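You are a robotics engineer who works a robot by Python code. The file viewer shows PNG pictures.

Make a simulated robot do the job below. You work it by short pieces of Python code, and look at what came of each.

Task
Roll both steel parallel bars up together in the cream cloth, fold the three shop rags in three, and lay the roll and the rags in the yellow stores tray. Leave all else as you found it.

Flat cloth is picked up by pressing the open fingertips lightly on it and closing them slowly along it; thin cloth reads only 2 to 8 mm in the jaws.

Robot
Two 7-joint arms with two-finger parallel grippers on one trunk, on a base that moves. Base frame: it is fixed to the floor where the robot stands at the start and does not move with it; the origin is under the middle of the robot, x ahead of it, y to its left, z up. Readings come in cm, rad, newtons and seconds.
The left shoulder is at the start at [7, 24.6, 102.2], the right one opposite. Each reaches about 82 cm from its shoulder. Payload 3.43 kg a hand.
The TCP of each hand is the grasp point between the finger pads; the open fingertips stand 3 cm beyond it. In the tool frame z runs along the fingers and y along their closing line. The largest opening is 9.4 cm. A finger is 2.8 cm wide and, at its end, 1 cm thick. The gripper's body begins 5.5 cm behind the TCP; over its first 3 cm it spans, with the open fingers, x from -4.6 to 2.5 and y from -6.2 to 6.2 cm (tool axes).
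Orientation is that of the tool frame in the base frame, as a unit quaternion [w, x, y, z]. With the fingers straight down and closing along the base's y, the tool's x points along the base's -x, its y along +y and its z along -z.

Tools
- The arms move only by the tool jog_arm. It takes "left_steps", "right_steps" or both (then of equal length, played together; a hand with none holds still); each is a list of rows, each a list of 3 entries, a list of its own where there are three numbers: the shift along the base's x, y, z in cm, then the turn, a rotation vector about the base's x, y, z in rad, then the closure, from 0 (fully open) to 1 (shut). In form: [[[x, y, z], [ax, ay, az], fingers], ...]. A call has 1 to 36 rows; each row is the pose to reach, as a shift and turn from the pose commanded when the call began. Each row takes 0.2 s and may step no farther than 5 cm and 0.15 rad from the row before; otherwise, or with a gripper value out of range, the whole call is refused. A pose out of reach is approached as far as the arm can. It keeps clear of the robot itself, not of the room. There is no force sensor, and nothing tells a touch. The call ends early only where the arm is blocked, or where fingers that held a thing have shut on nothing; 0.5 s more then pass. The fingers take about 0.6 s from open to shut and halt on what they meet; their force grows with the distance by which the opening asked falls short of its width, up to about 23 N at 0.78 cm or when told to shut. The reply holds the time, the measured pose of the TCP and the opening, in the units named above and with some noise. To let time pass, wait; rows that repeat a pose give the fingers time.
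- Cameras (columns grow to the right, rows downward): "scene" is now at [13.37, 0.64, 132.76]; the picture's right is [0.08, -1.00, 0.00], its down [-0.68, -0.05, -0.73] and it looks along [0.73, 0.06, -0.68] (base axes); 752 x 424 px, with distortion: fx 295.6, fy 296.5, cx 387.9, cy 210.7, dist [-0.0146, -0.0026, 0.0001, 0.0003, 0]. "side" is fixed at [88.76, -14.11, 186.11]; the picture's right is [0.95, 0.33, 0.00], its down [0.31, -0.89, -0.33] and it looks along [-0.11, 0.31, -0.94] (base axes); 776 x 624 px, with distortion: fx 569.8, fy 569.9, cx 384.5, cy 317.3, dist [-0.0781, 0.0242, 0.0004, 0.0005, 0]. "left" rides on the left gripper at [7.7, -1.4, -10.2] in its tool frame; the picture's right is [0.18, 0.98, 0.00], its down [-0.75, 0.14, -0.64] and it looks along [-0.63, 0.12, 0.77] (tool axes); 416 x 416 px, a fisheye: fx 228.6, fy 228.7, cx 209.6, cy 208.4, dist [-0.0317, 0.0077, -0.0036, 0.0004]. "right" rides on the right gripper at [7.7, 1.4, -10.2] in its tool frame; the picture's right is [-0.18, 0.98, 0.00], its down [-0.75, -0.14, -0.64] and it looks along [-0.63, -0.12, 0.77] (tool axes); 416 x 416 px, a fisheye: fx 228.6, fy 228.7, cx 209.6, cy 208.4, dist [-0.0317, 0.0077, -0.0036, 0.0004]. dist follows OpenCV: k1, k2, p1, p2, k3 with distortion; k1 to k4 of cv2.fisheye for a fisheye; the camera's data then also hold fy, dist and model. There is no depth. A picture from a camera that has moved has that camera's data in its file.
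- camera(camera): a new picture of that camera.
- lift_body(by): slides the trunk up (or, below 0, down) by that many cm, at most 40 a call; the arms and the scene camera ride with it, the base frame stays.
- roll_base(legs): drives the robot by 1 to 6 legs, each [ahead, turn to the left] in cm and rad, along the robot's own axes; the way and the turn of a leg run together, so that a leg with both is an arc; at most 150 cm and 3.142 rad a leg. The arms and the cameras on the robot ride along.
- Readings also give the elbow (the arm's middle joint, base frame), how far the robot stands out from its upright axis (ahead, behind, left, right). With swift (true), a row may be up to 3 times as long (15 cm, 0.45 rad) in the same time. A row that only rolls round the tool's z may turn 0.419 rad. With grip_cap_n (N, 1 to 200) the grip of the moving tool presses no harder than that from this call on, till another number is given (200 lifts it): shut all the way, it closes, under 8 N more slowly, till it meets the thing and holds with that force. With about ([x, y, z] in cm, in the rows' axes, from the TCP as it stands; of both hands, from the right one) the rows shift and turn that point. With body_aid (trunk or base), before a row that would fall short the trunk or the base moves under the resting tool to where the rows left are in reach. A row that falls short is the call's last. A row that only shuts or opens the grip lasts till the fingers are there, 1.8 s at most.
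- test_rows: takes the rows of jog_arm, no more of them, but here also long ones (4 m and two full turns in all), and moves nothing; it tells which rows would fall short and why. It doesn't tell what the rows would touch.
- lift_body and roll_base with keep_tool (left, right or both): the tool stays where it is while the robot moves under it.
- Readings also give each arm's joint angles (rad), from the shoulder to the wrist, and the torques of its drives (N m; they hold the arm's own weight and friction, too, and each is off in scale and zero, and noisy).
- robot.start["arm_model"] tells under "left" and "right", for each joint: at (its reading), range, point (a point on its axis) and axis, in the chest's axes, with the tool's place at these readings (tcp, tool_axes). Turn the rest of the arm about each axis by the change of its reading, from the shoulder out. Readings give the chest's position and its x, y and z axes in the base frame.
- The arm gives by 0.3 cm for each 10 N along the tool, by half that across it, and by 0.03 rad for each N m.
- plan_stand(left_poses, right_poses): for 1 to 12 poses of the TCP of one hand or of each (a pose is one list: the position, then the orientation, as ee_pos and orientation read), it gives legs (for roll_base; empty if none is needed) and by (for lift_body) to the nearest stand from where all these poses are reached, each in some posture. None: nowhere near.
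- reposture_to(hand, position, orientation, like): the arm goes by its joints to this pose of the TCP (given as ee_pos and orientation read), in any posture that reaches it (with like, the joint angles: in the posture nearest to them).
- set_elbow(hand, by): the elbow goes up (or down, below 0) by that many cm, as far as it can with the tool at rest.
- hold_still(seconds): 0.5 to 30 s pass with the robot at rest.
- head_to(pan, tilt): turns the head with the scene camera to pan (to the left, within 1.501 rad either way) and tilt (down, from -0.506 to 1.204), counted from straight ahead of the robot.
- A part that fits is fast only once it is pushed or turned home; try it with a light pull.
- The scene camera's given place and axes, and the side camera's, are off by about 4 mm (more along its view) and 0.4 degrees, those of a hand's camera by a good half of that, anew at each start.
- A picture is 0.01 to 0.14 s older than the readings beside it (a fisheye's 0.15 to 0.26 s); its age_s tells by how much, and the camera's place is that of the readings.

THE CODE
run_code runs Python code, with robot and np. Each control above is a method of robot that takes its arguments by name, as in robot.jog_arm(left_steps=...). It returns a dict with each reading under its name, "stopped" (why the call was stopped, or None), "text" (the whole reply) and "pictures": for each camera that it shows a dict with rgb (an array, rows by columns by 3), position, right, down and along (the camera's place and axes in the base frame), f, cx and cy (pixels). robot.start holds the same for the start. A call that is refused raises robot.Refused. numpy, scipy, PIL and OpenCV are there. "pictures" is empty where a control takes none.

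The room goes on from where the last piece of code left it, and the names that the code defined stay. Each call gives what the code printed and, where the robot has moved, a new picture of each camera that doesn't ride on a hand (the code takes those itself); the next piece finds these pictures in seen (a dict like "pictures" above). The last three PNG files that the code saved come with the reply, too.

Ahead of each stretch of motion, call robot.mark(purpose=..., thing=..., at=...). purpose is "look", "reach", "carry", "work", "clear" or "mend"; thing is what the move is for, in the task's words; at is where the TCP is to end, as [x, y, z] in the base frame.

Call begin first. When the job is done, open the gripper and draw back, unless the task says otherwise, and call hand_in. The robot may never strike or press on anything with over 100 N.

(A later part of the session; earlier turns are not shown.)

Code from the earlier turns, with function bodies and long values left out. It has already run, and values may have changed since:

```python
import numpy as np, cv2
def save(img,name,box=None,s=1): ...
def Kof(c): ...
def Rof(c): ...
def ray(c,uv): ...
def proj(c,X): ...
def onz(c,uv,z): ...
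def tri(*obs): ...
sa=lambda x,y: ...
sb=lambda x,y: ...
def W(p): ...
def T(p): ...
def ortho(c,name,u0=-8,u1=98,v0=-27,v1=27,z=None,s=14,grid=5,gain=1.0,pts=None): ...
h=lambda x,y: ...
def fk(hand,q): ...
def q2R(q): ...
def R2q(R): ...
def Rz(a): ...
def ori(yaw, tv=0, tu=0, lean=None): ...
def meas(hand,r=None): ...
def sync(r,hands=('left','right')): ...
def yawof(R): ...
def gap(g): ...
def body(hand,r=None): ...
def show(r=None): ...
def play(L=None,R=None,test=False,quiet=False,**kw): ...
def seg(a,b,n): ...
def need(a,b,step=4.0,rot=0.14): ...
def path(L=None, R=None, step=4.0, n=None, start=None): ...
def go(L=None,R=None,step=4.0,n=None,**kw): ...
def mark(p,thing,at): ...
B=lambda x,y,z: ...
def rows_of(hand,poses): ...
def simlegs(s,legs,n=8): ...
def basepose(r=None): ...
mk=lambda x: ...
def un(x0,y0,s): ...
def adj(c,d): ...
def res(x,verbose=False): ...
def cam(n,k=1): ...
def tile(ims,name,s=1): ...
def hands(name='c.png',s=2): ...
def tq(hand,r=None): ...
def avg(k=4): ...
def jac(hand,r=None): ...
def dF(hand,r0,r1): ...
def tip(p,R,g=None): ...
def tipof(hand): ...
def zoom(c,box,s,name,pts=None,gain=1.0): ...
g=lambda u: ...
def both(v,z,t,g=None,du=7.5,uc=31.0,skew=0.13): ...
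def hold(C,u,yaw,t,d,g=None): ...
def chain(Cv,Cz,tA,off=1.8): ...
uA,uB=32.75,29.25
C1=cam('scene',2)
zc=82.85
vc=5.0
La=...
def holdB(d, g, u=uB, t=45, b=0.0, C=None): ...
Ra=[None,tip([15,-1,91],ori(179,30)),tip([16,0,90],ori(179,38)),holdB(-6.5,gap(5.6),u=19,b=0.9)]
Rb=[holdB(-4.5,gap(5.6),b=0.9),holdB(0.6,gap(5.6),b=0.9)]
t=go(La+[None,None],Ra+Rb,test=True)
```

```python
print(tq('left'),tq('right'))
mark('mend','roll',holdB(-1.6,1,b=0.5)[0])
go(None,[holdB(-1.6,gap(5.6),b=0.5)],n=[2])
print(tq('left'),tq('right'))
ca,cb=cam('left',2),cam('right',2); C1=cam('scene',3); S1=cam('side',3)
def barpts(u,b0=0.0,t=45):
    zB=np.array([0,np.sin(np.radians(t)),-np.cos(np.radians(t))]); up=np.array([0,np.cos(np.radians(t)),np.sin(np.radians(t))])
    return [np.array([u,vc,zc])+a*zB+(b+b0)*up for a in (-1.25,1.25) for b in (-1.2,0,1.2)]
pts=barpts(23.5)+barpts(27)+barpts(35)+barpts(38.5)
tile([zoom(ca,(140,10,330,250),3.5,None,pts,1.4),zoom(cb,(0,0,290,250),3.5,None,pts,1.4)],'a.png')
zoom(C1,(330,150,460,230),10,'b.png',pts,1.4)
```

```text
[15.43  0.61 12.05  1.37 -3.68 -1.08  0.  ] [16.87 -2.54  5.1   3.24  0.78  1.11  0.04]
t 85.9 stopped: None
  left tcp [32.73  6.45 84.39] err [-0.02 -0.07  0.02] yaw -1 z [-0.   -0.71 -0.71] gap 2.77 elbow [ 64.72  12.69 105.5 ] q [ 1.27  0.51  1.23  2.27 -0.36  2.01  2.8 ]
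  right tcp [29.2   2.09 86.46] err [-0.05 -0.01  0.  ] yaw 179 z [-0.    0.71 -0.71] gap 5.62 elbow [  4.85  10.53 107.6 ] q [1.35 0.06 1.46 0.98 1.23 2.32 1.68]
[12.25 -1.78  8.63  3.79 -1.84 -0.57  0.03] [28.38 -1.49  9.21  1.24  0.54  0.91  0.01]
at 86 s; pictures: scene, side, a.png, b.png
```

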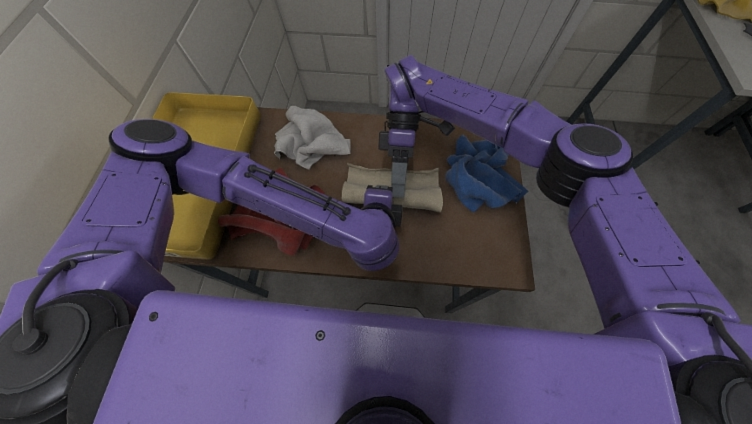

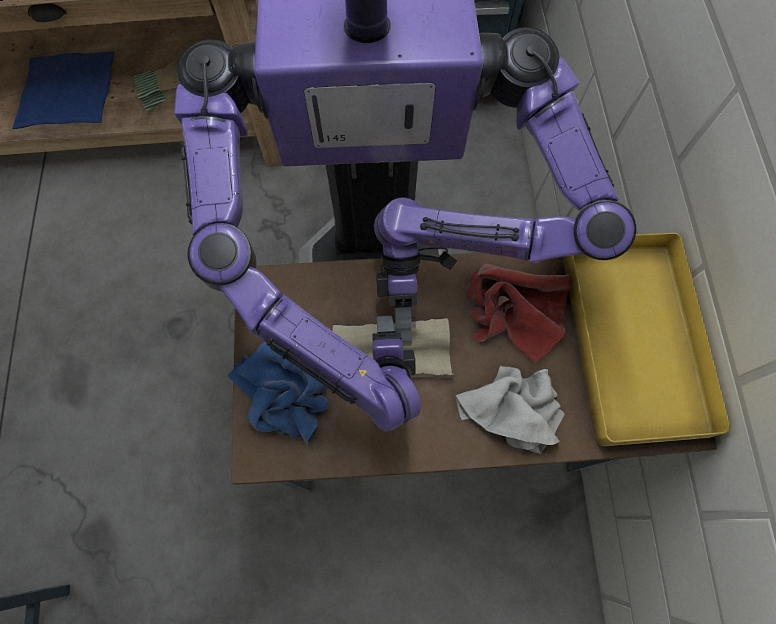

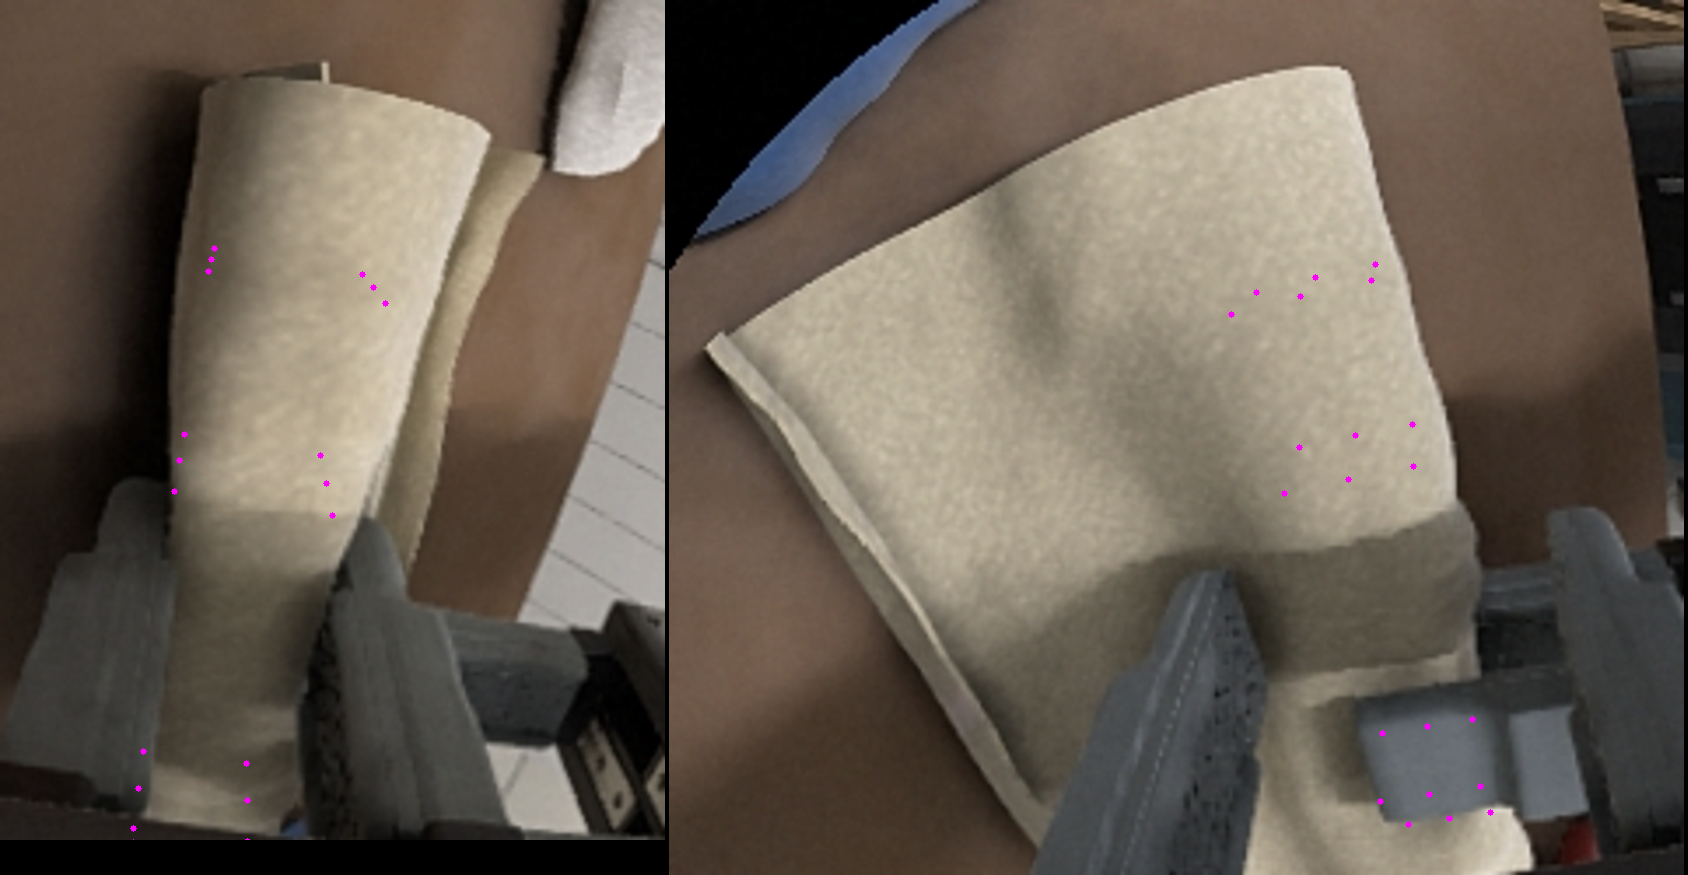

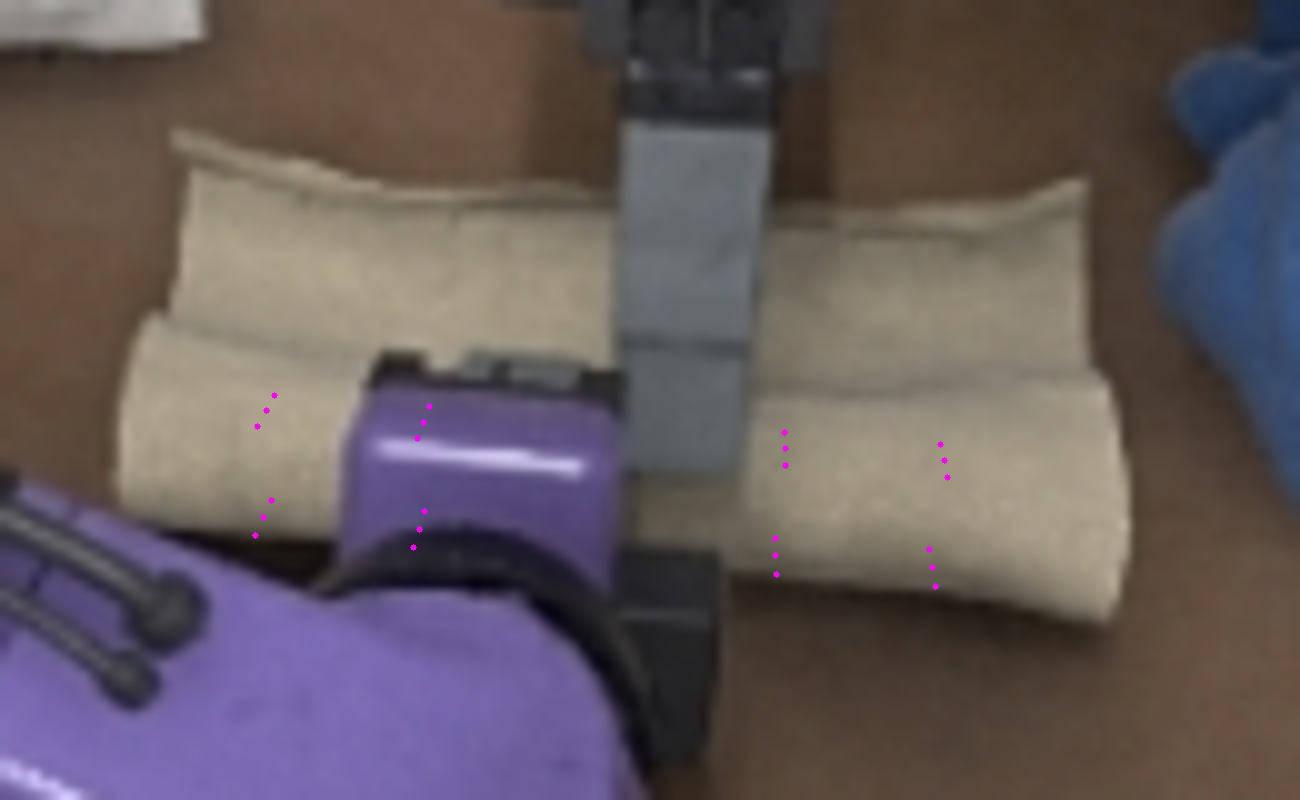

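```python
zc=82.95
La=[hold((vc,zc+.03),uA,-1,-52,.85),hold((vc,zc),uA,-1,-60,.85),None]
Ra=[holdB(-2.6,gap(6.6),t=38,b=0.2),holdB(-2.6,gap(7.2),t=30,b=0.0),holdB(-0.05,None,t=30,b=0.0)]
t=go(La,Ra,test=True)
if 'every row' in t['text']:
    mark('work','roll',Ra[-1][0])
    go(La,Ra,step=[1,1,0.9],n=[2,2,0])
    ca,cb=hands()
```

```text
test: 3 rows; every row is in reach
t 88.2 stopped: None
  left tcp [32.74  6.85 84.01] err [-0.01 -0.01 -0.02] yaw -0 z [ 0.   -0.87 -0.5 ] gap 2.77 elbow [ 62.85  12.61 103.8 ] q [ 1.23  0.43  1.09  2.24 -0.83  2.24  2.77]
  right tcp [29.22  3.47 85.61] err [-0.03 -0.01  0.02] yaw 179 z [-0.    0.5  -0.87] gap 7.25 elbow [  0.66  10.87 106.8 ] q [1.31 0.21 1.56 1.33 1.11 2.08 2.  ]
at 88 s; pictures: scene, side, c.png
```

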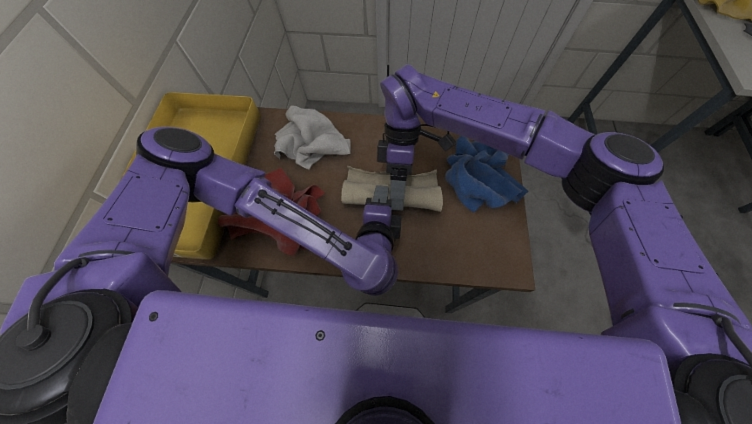

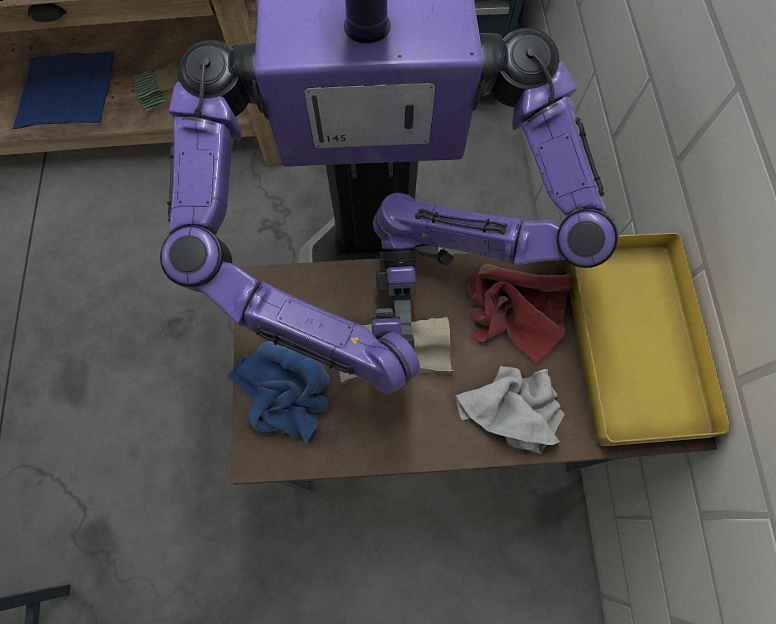

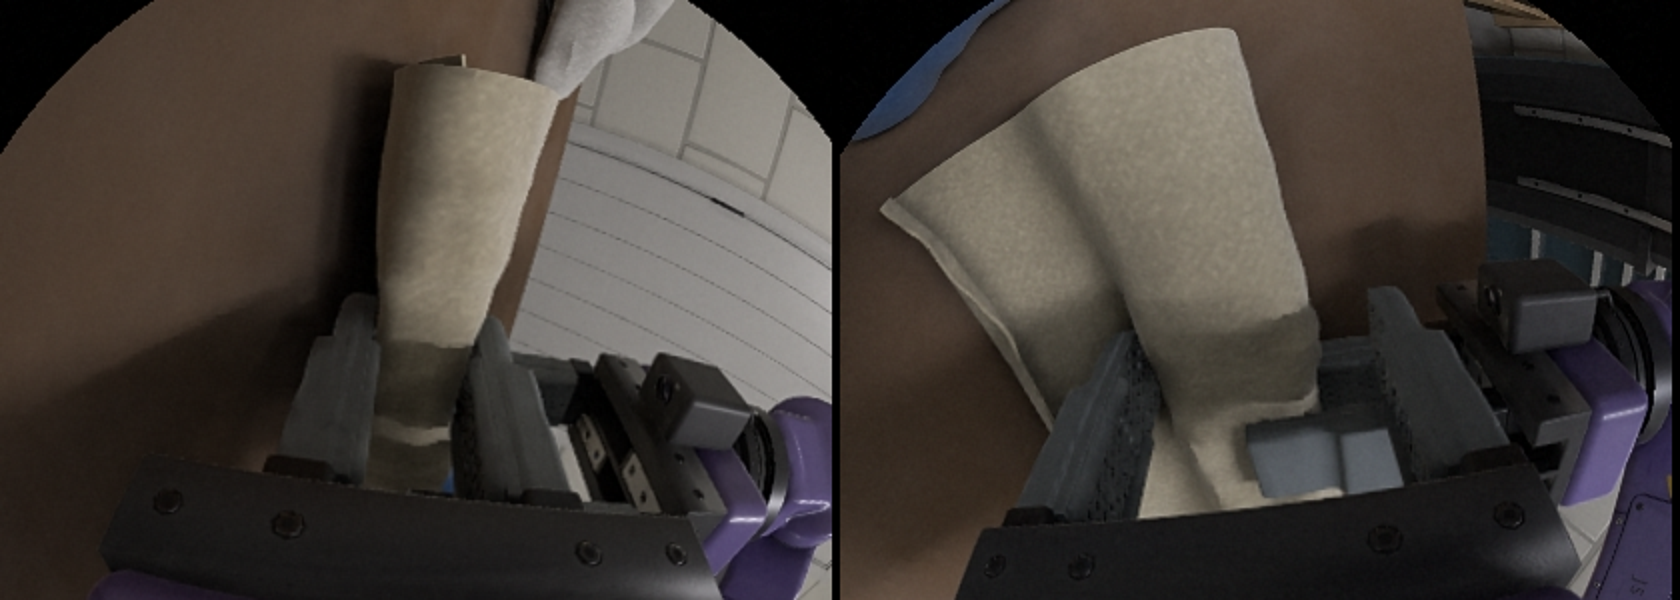

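```python
go(None,[holdB(0.6,gap(6.2),t=30,b=0.0),holdB(0.95,gap(4.6),t=30,b=-0.1),holdB(1.0,gap(2.0),t=30,b=-0.1),holdB(1.0,1,t=30,b=-0.1)],n=[2,3,4,2])
ca,cb=hands()
```

```text
t 90.9 stopped: None
  left tcp [32.75  7.14 84.03] err [-0.    0.28  0.  ] yaw -1 z [ 0.   -0.86 -0.5 ] gap 2.81 elbow [ 62.72  12.56 103.8 ] q [ 1.23  0.43  1.08  2.25 -0.83  2.25  2.76]
  right tcp [29.21  3.61 84.67] err [-0.04 -0.31  0.04] yaw 179 z [-0.    0.49 -0.87] gap 2.85 elbow [  0.64  11.1  106.3 ] q [1.29 0.21 1.56 1.34 1.1  2.05 2.03]
at 91 s; pictures: scene, side, c.png
```

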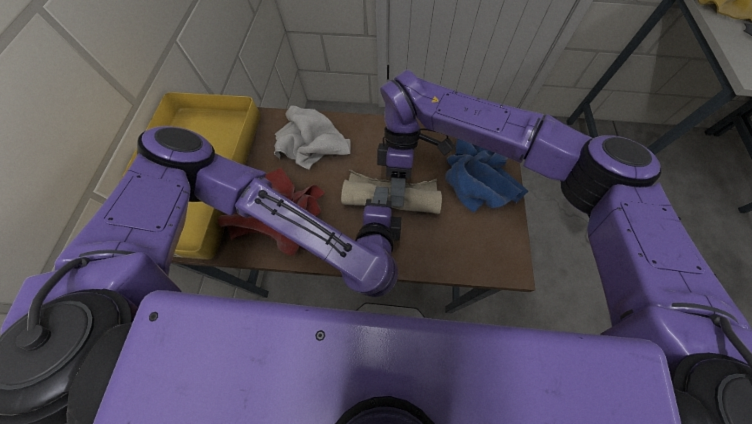

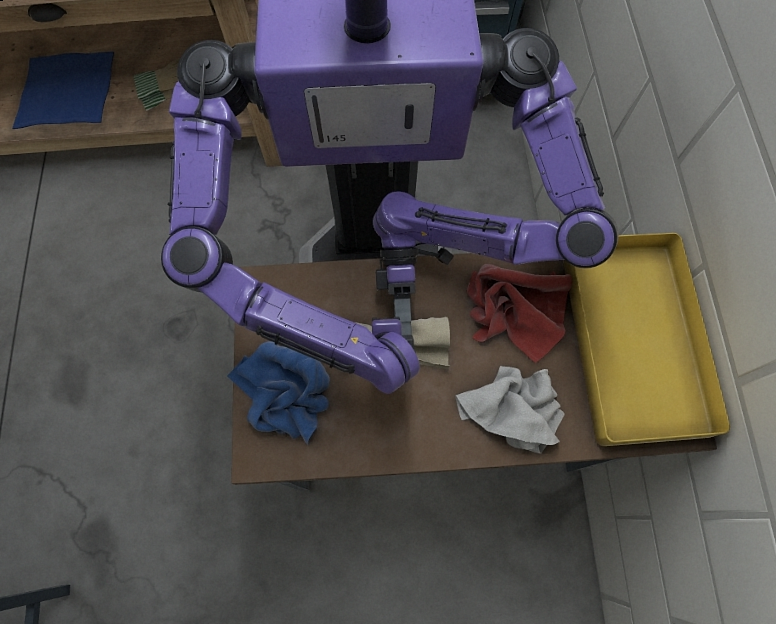

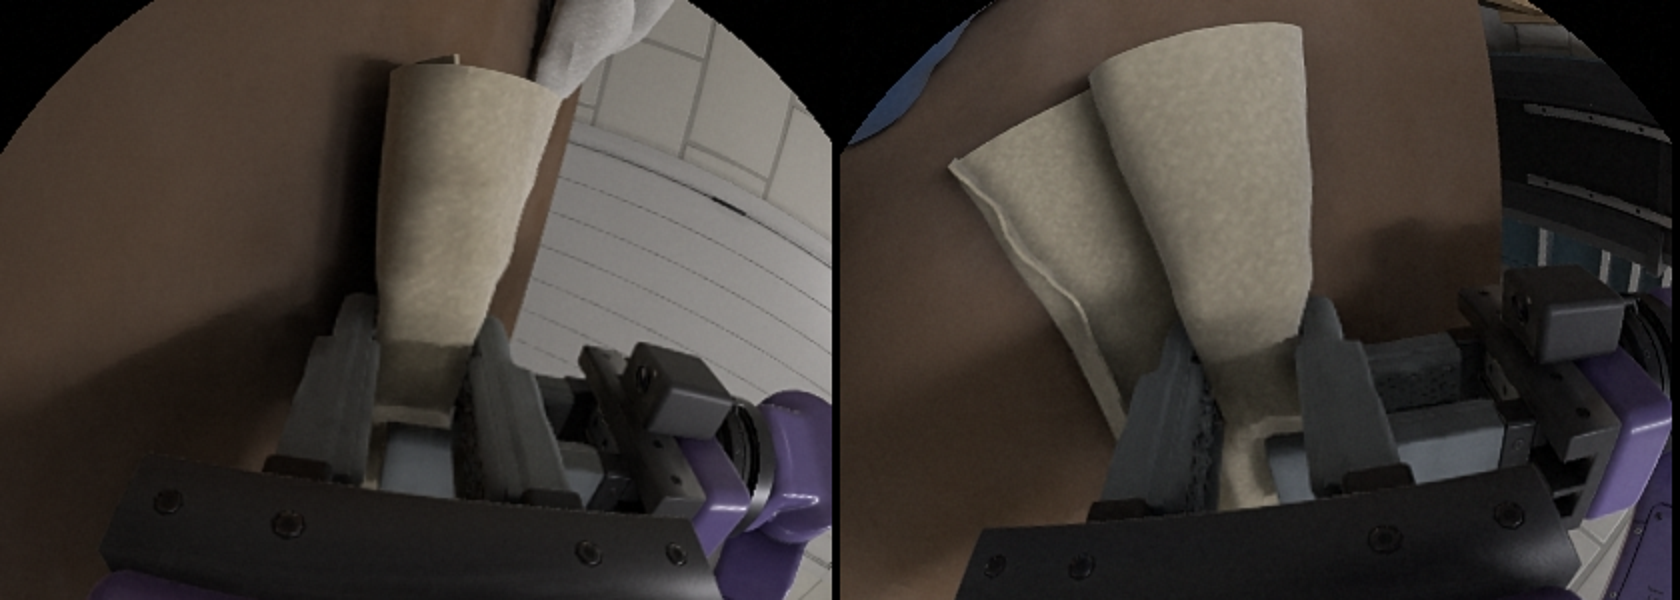

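```python
upA=np.array([0,-np.cos(np.radians(60)),np.sin(np.radians(60))])
def sh(w,d): return (w[0]+np.array(d,float),w[1],w[2])
La=[sh(hold((vc,zc),uA,-1,-60,.85,gap(3.9)),.3*upA),sh(hold((vc,zc),uA,-1,-60,-3.5,gap(4.2)),.3*upA),tip([42,8,87],ori(-1,-35),gap(5)),tip([44,5,87.5],ori(-1,-12),gap(6)),tip([44,4.8,87],ori(-1,0),gap(6))]
Ra=[None,None,None,holdB(1.0,1,t=12,b=-0.1,C=(vc,82.1)),holdB(1.0,1,t=0,b=-0.1,C=(vc,81.6))]
t=go(La,Ra,test=True)
if 'every row' in t['text']:
    mark('work','roll',Ra[-1][0])
    go(La,Ra,step=[1,1.5,4,3,2],n=[3,0,0,0,0])
    ca,cb=hands()
```

```text
test: 12 rows; left hand would fall short: row 5, 6, 7, 8, 9 (row 5: joint 4 at its end (1 is at the shoulder); short by 0.4 cm and 0.017 rad; another posture of the arm reaches the last pose; with body_aid the robot looks for a place from which the rows are in reach)
at 91 s; pictures: scene, side
```

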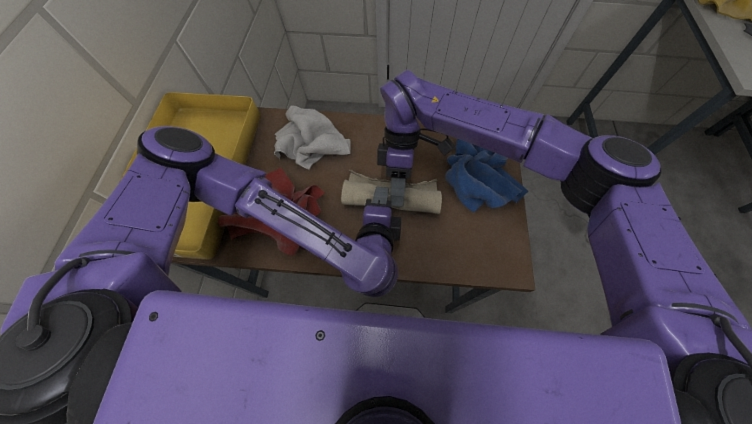

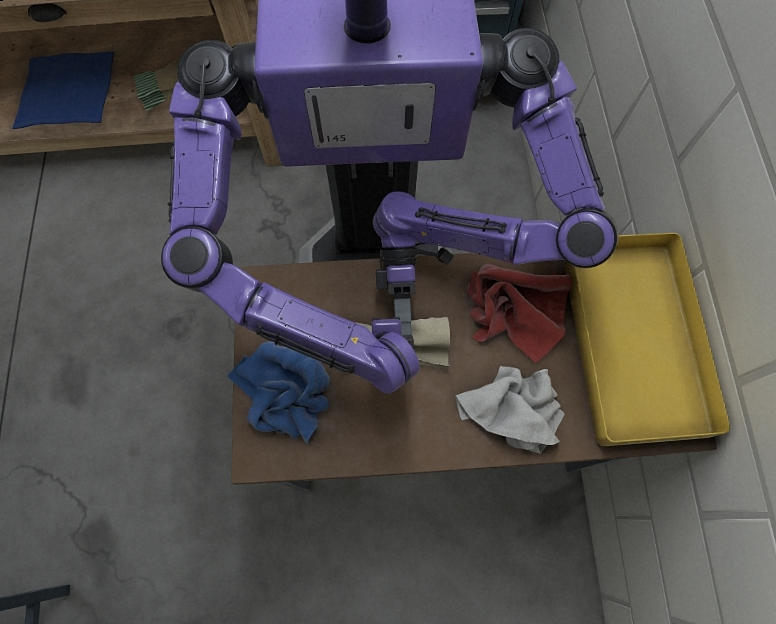

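```python
La=[sh(hold((vc,zc),uA,-1,-60,.85,gap(3.9)),.3*upA),sh(hold((vc,zc),uA,-1,-56,-2.8,gap(4.2)),.3*upA),tip([37.5,7.0,85.8],ori(-1,-38),gap(4.5)),tip([42.5,5.5,86.5],ori(-1,-22),gap(5)),tip([44,5,87],ori(-1,-8),gap(6)),tip([44,4.8,87],ori(-1,0),gap(6))]
Ra=[None,None,None,None,holdB(1.0,1,t=12,b=-0.1,C=(vc,82.1)),holdB(1.0,1,t=0,b=-0.1,C=(vc,81.6))]
t=go(La,Ra,test=True)
if 'every row' in t['text']:
    mark('work','roll',Ra[-1][0])
    go(La,Ra,step=[1,1.5,4,4,3,2],n=[3,0,0,0,0,0])
    ca,cb=hands()
```

```text
test: 12 rows; every row is in reach
t 95.3 stopped: None
  left tcp [43.99  4.82 90.01] err [-0.01  0.02  0.01] yaw -1 z [-0. -0. -1.] gap 6.03 elbow [ 74.48  18.91 108.2 ] q [1.23 0.92 1.76 2.15 0.71 1.97 2.13]
  right tcp [29.29  5.11 84.12] err [0.04 0.21 0.52] yaw 179 z [ 0.  0. -1.] gap 2.81 elbow [ -3.5   12.07 105.9 ] q [1.27 0.35 1.55 1.8  0.7  1.82 2.45]
at 96 s; pictures: scene, side, c.png
```

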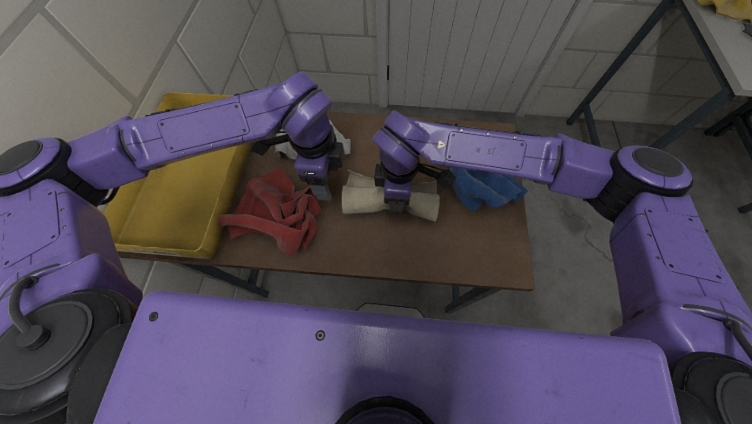

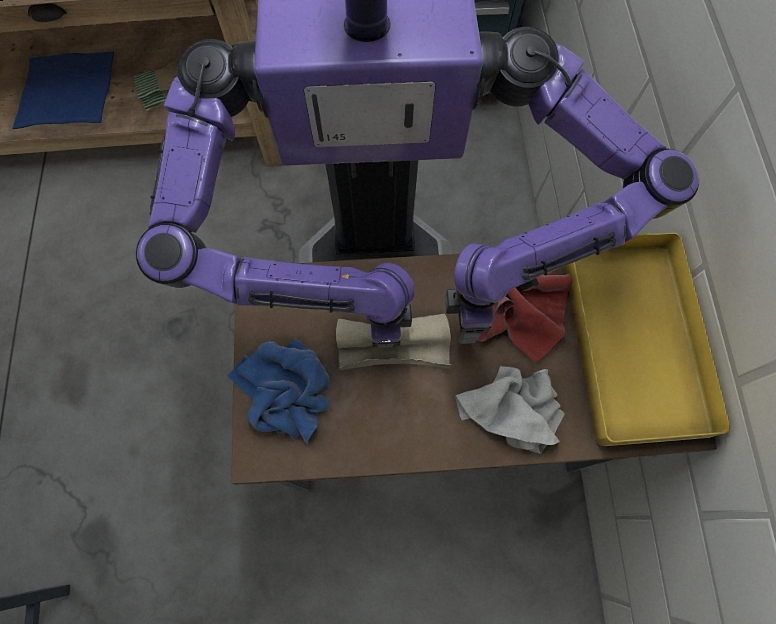

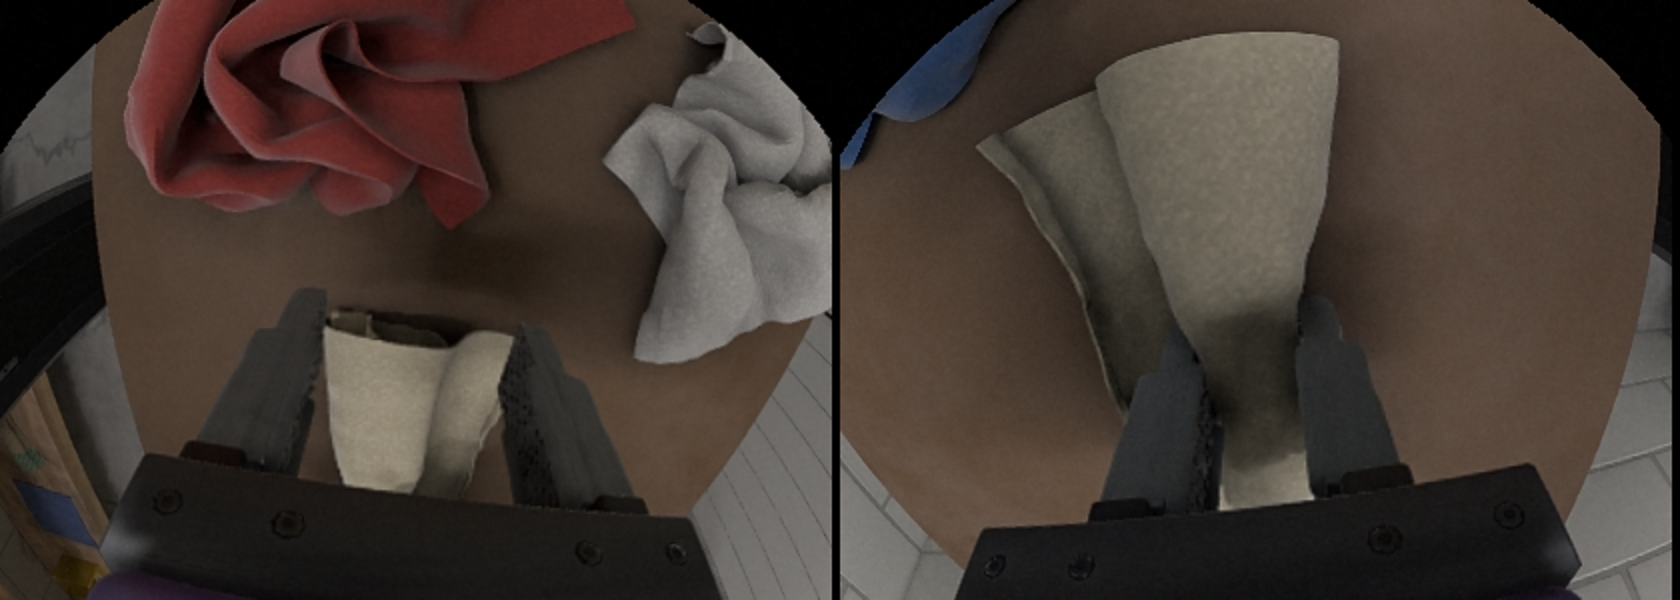

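```python
L=[tip([41,4.9,86.5],ori(-1),gap(6.6)),tip([36.6,4.9,85.5],ori(-1)),tip([36.6,4.9,80.55],ori(-1))]
R=[tip([29.25,5.0,81.3],ori(179),gap(6.6)),tip([25.4,5.1,81.5],ori(179)),tip([25.4,5.1,80.55],ori(179))]
t=go(L,R,test=True)
if 'every row' in t['text']:
    mark('reach','roll',R[-1][0])
    go(L,R,step=[2,1.5,1.5],n=[4,0,0])
    ca,cb=hands(); C1=cam('scene',2); zoom(C1,(320,150,470,240),8,'a.png',gain=1.3)
```

```text
test: 5 rows; every row is in reach
t 103.7 stopped: None
  left tcp [36.59  4.84 83.53] err [-0.01 -0.06 -0.02] yaw -1 z [-0. -0. -1.] gap 6.62 elbow [ 68.44  15.37 103.8 ] q [1.12 0.66 1.68 2.   0.57 1.9  2.27]
  right tcp [25.39  5.07 83.61] err [-0.01 -0.03  0.06] yaw 179 z [-0. -0. -1.] gap 6.55 elbow [ -6.94  13.18 106.1 ] q [1.27 0.48 1.54 1.89 0.69 1.8  2.44]
at 104 s; pictures: scene, side, c.png, a.png
```

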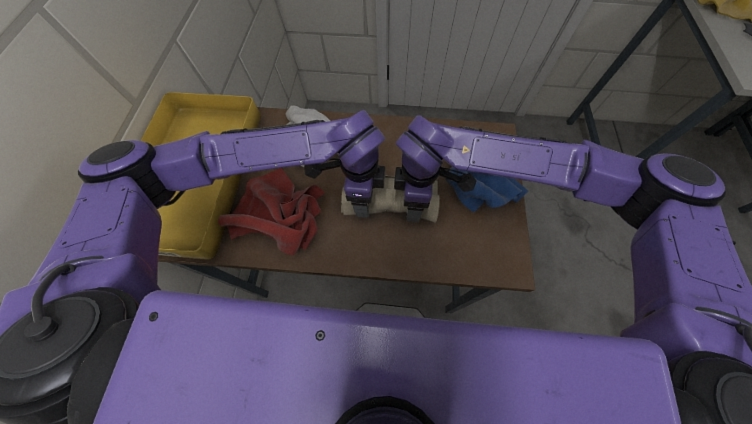

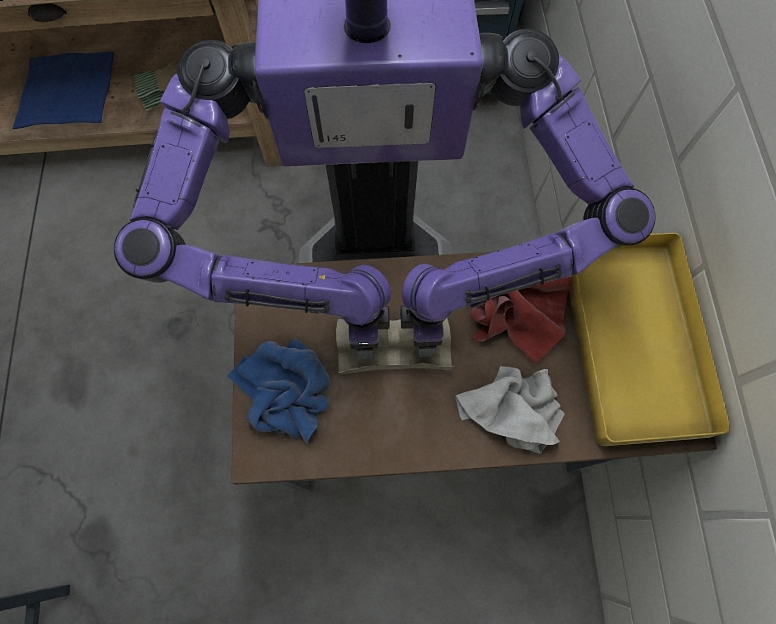

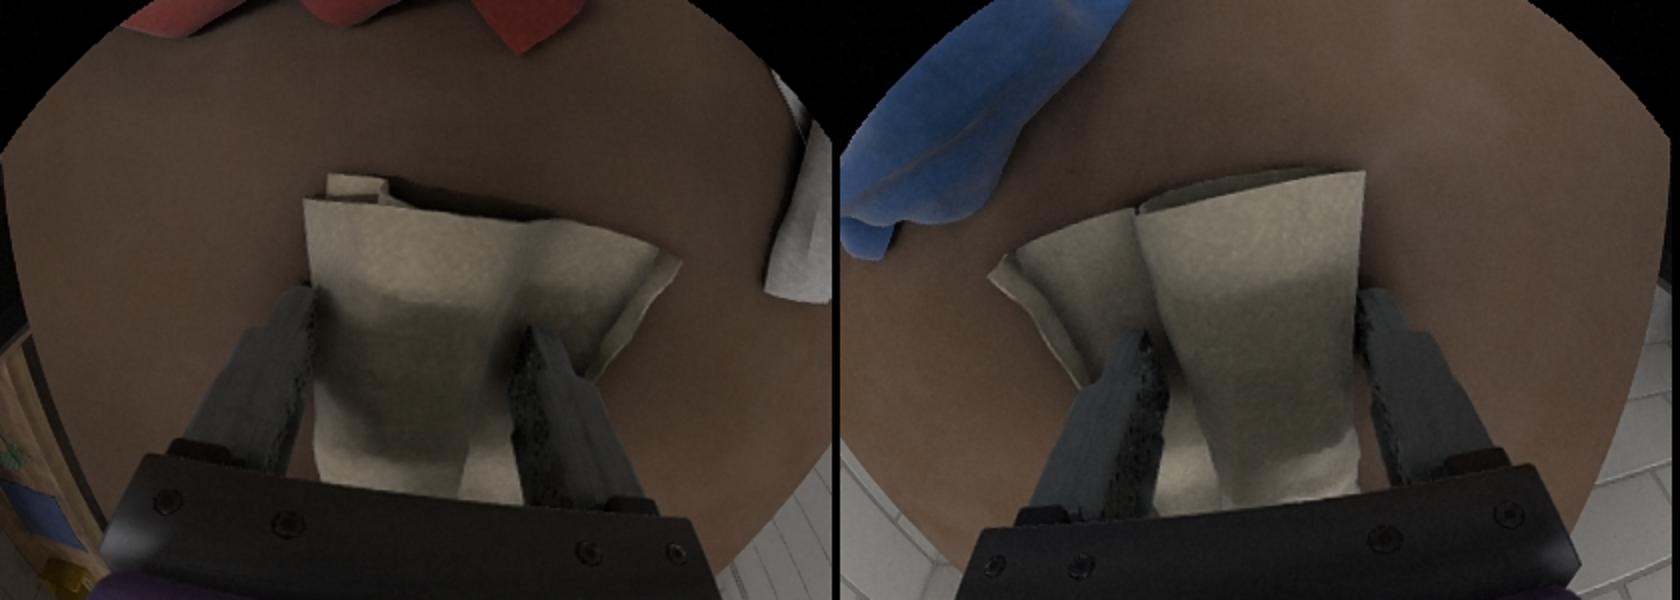

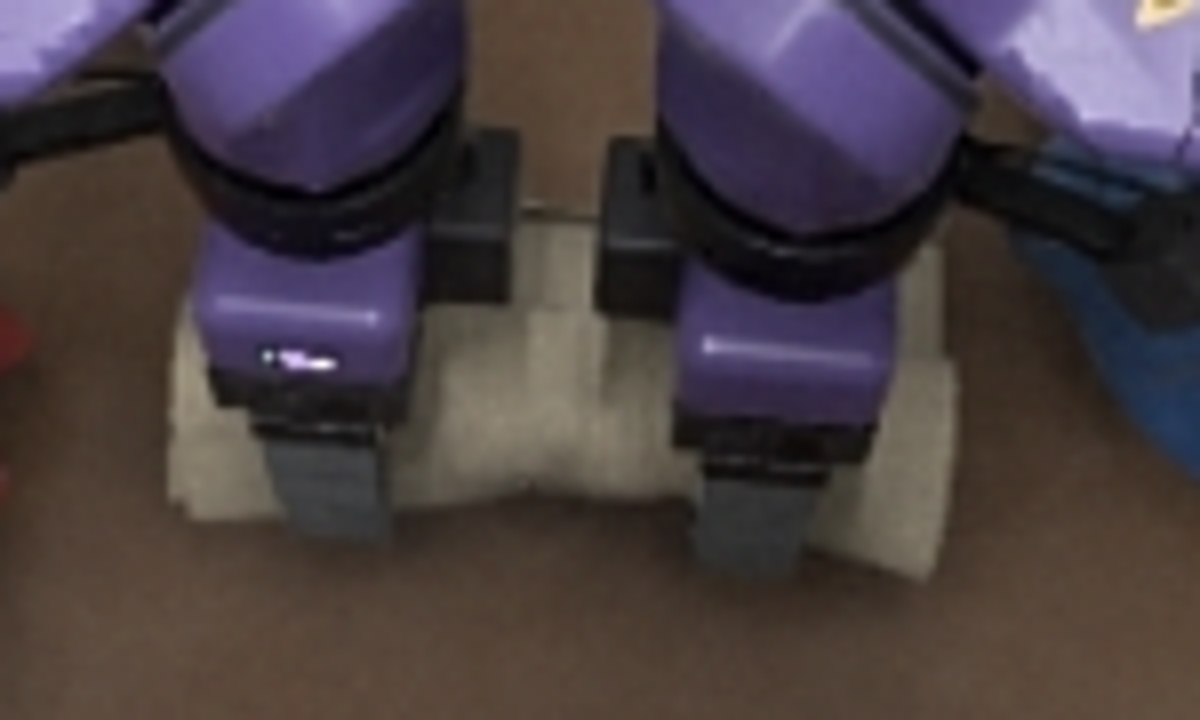

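```python
mark('work','roll',[25.4,-14,83.6])
o=go([(None,None,gap(1.5)),(None,None,1)],[(None,None,gap(1.5)),(None,None,1)],n=[6,1])
if all(2.5<o[h+'_finger_gap']<3.6 for h in ('left','right')):
    go([tip([36.6,4.9,83],ori(-1)),tip([36.6,2,87],ori(-1,10))],[tip([25.4,5.1,83],ori(179)),tip([25.4,2.2,87],ori(179,10))],step=[1.3,2])
ca,cb=hands(); C1=cam('scene',2); zoom(C1,(320,130,470,240),8,'a.png',gain=1.3)
```

```text
t 106.5 stopped: None
  left tcp [36.59  4.9  83.62] err [-0.01 -0.    0.07] yaw -1 z [ 0.  0. -1.] gap 2.85 elbow [ 68.44  15.37 103.8 ] q [1.13 0.66 1.69 2.   0.57 1.91 2.27]
  right tcp [25.39  5.15 83.62] err [-0.01  0.05  0.07] yaw 179 z [-0.   -0.01 -1.  ] gap 2.81 elbow [ -7.03  13.22 106.1 ] q [1.27 0.48 1.54 1.9  0.69 1.8  2.44]
t 108.2 stopped: None
  left tcp [36.59  1.45 90.01] err [-0.01 -0.03  0.06] yaw -1 z [-0.    0.18 -0.98] gap 2.85 elbow [ 66.72  13.05 107.4 ] q [1.29 0.59 1.74 1.8  0.8  2.09 2.06]
  right tcp [25.38  1.64 90.  ] err [-0.02 -0.04  0.05] yaw 179 z [ 0.    0.17 -0.98] gap 2.81 elbow [ -5.45  11.8  109.6 ] q [1.4  0.42 1.61 1.69 0.94 1.97 2.19]
at 109 s; pictures: scene, side, c.png, a.png
```

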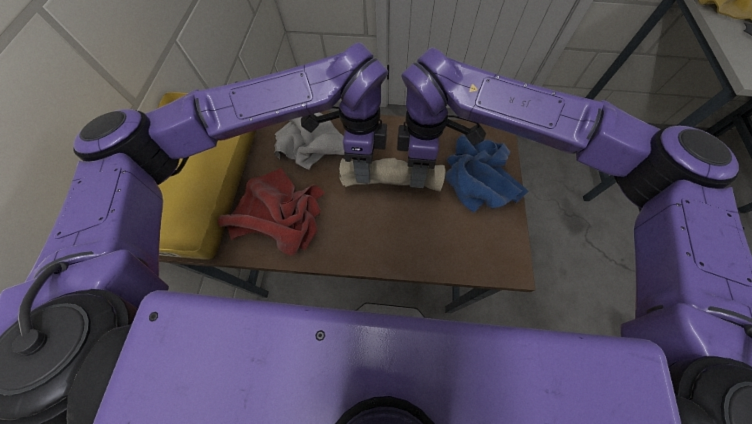

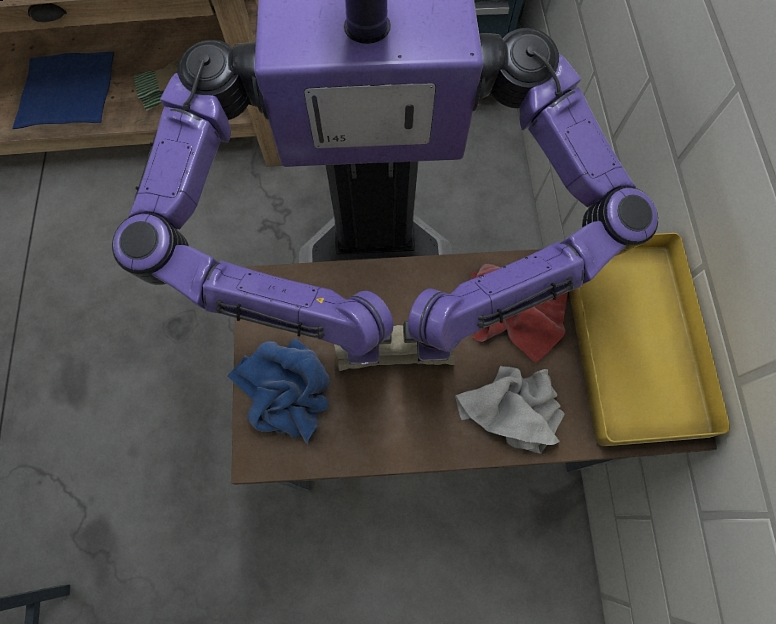

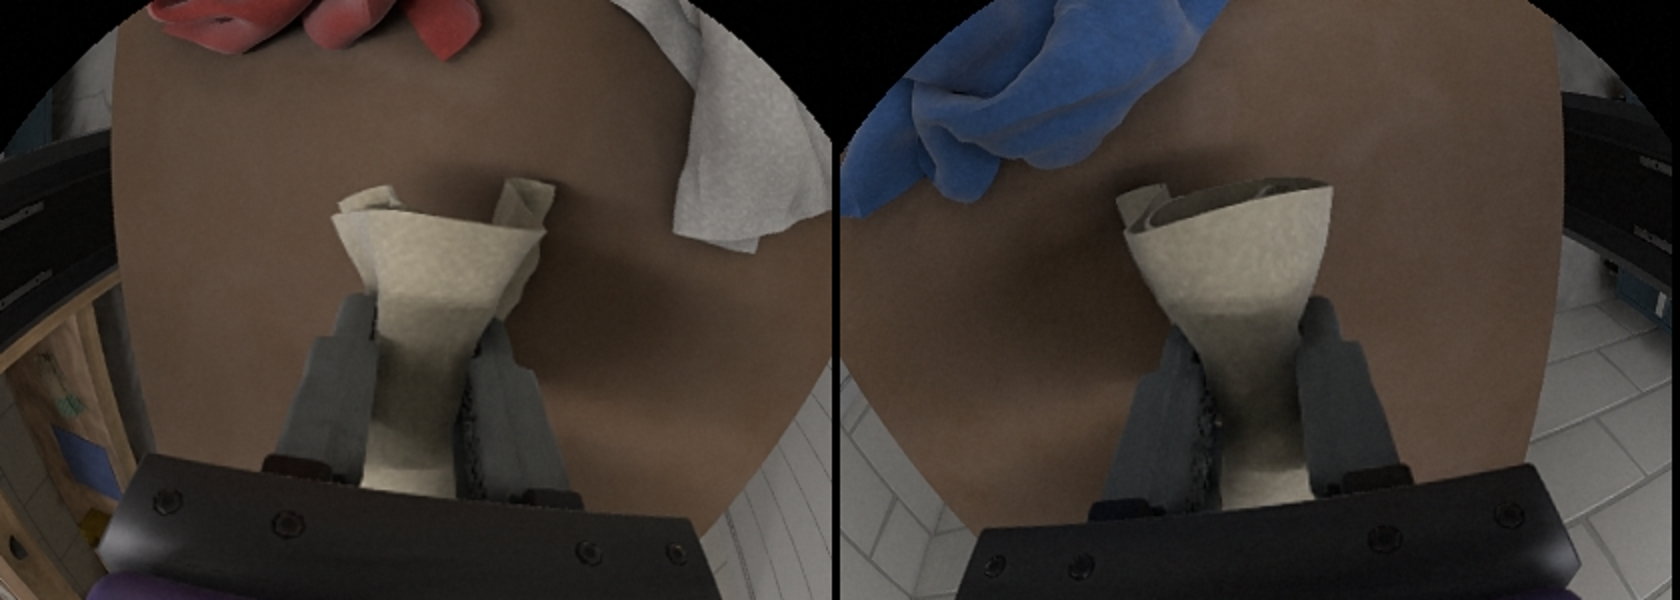

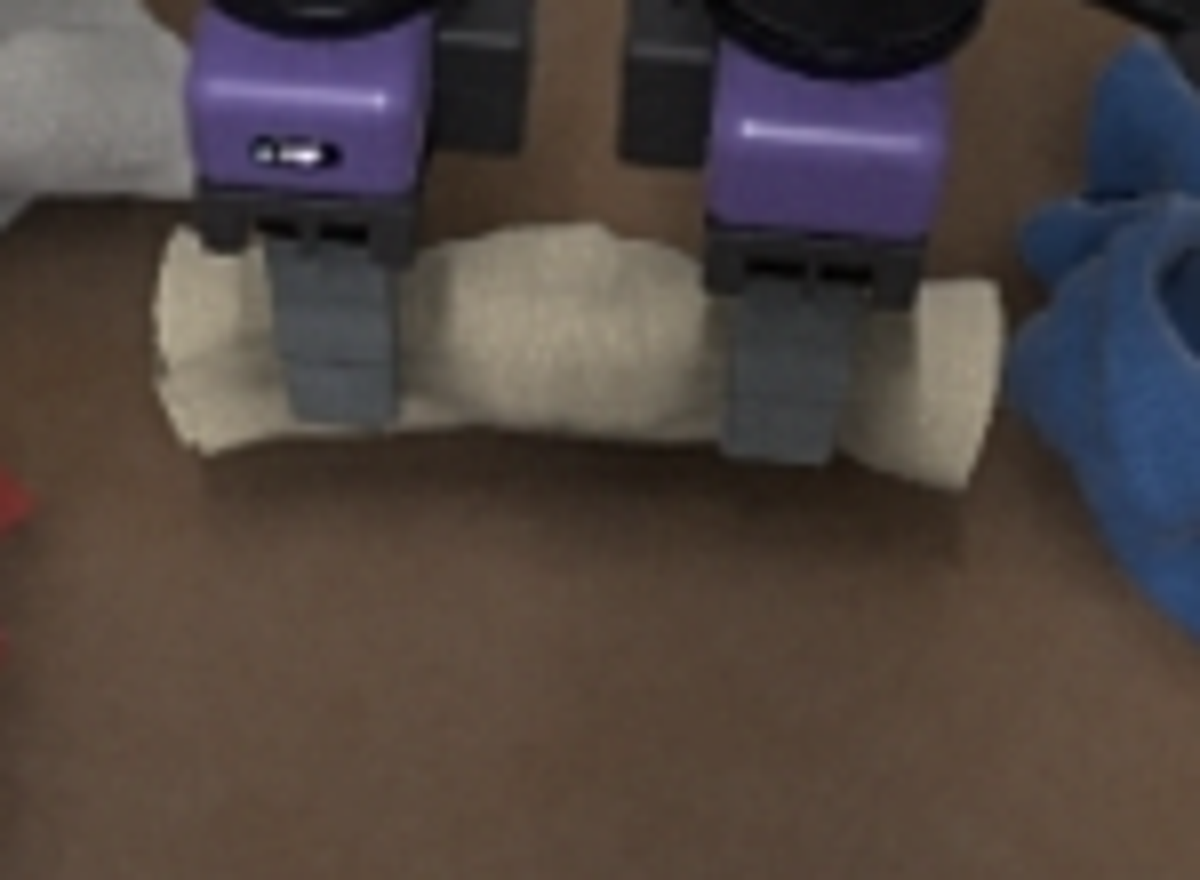

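```python
def rb(v,z,t,g=None,uc=30.6): return both(v,z,t,g,du=5.6,uc=uc,skew=0.1)
ws=[rb(-2,85.0,14,uc=30.8),rb(-5.5,83.6,14),rb(-9,82.3,10),rb(-12.5,81.4,4),rb(-15.8,81.05,0),rb(-16.5,80.7,0)]
L=[w[0] for w in ws];R=[w[1] for w in ws]
t=go(L,R,test=True)
if 'every row' in t['text']:
    mark('work','roll',R[-1][0])
    go(L,R,step=1.5)
    ca,cb=hands(); C1=cam('scene',2); zoom(C1,(320,90,470,170),8,'a.png',gain=1.3)
```

```text
test: 7 rows; every row is in reach
t 112.6 stopped: None
  left tcp [ 36.19 -16.55  83.9 ] err [-0.01  0.05  0.2 ] yaw -1 z [-0. -0. -1.] gap 2.89 elbow [ 56.34  10.02 106.9 ] q [1.3  0.22 1.7  0.94 0.77 1.77 1.74]
  right tcp [ 24.99 -16.35  83.87] err [-0.01  0.05  0.17] yaw 179 z [-0. -0. -1.] gap 2.81 elbow [  5.44  10.39 108.4 ] q [1.37 0.04 1.56 0.77 0.92 1.7  1.8 ]
at 113 s; pictures: scene, side, c.png, a.png
```

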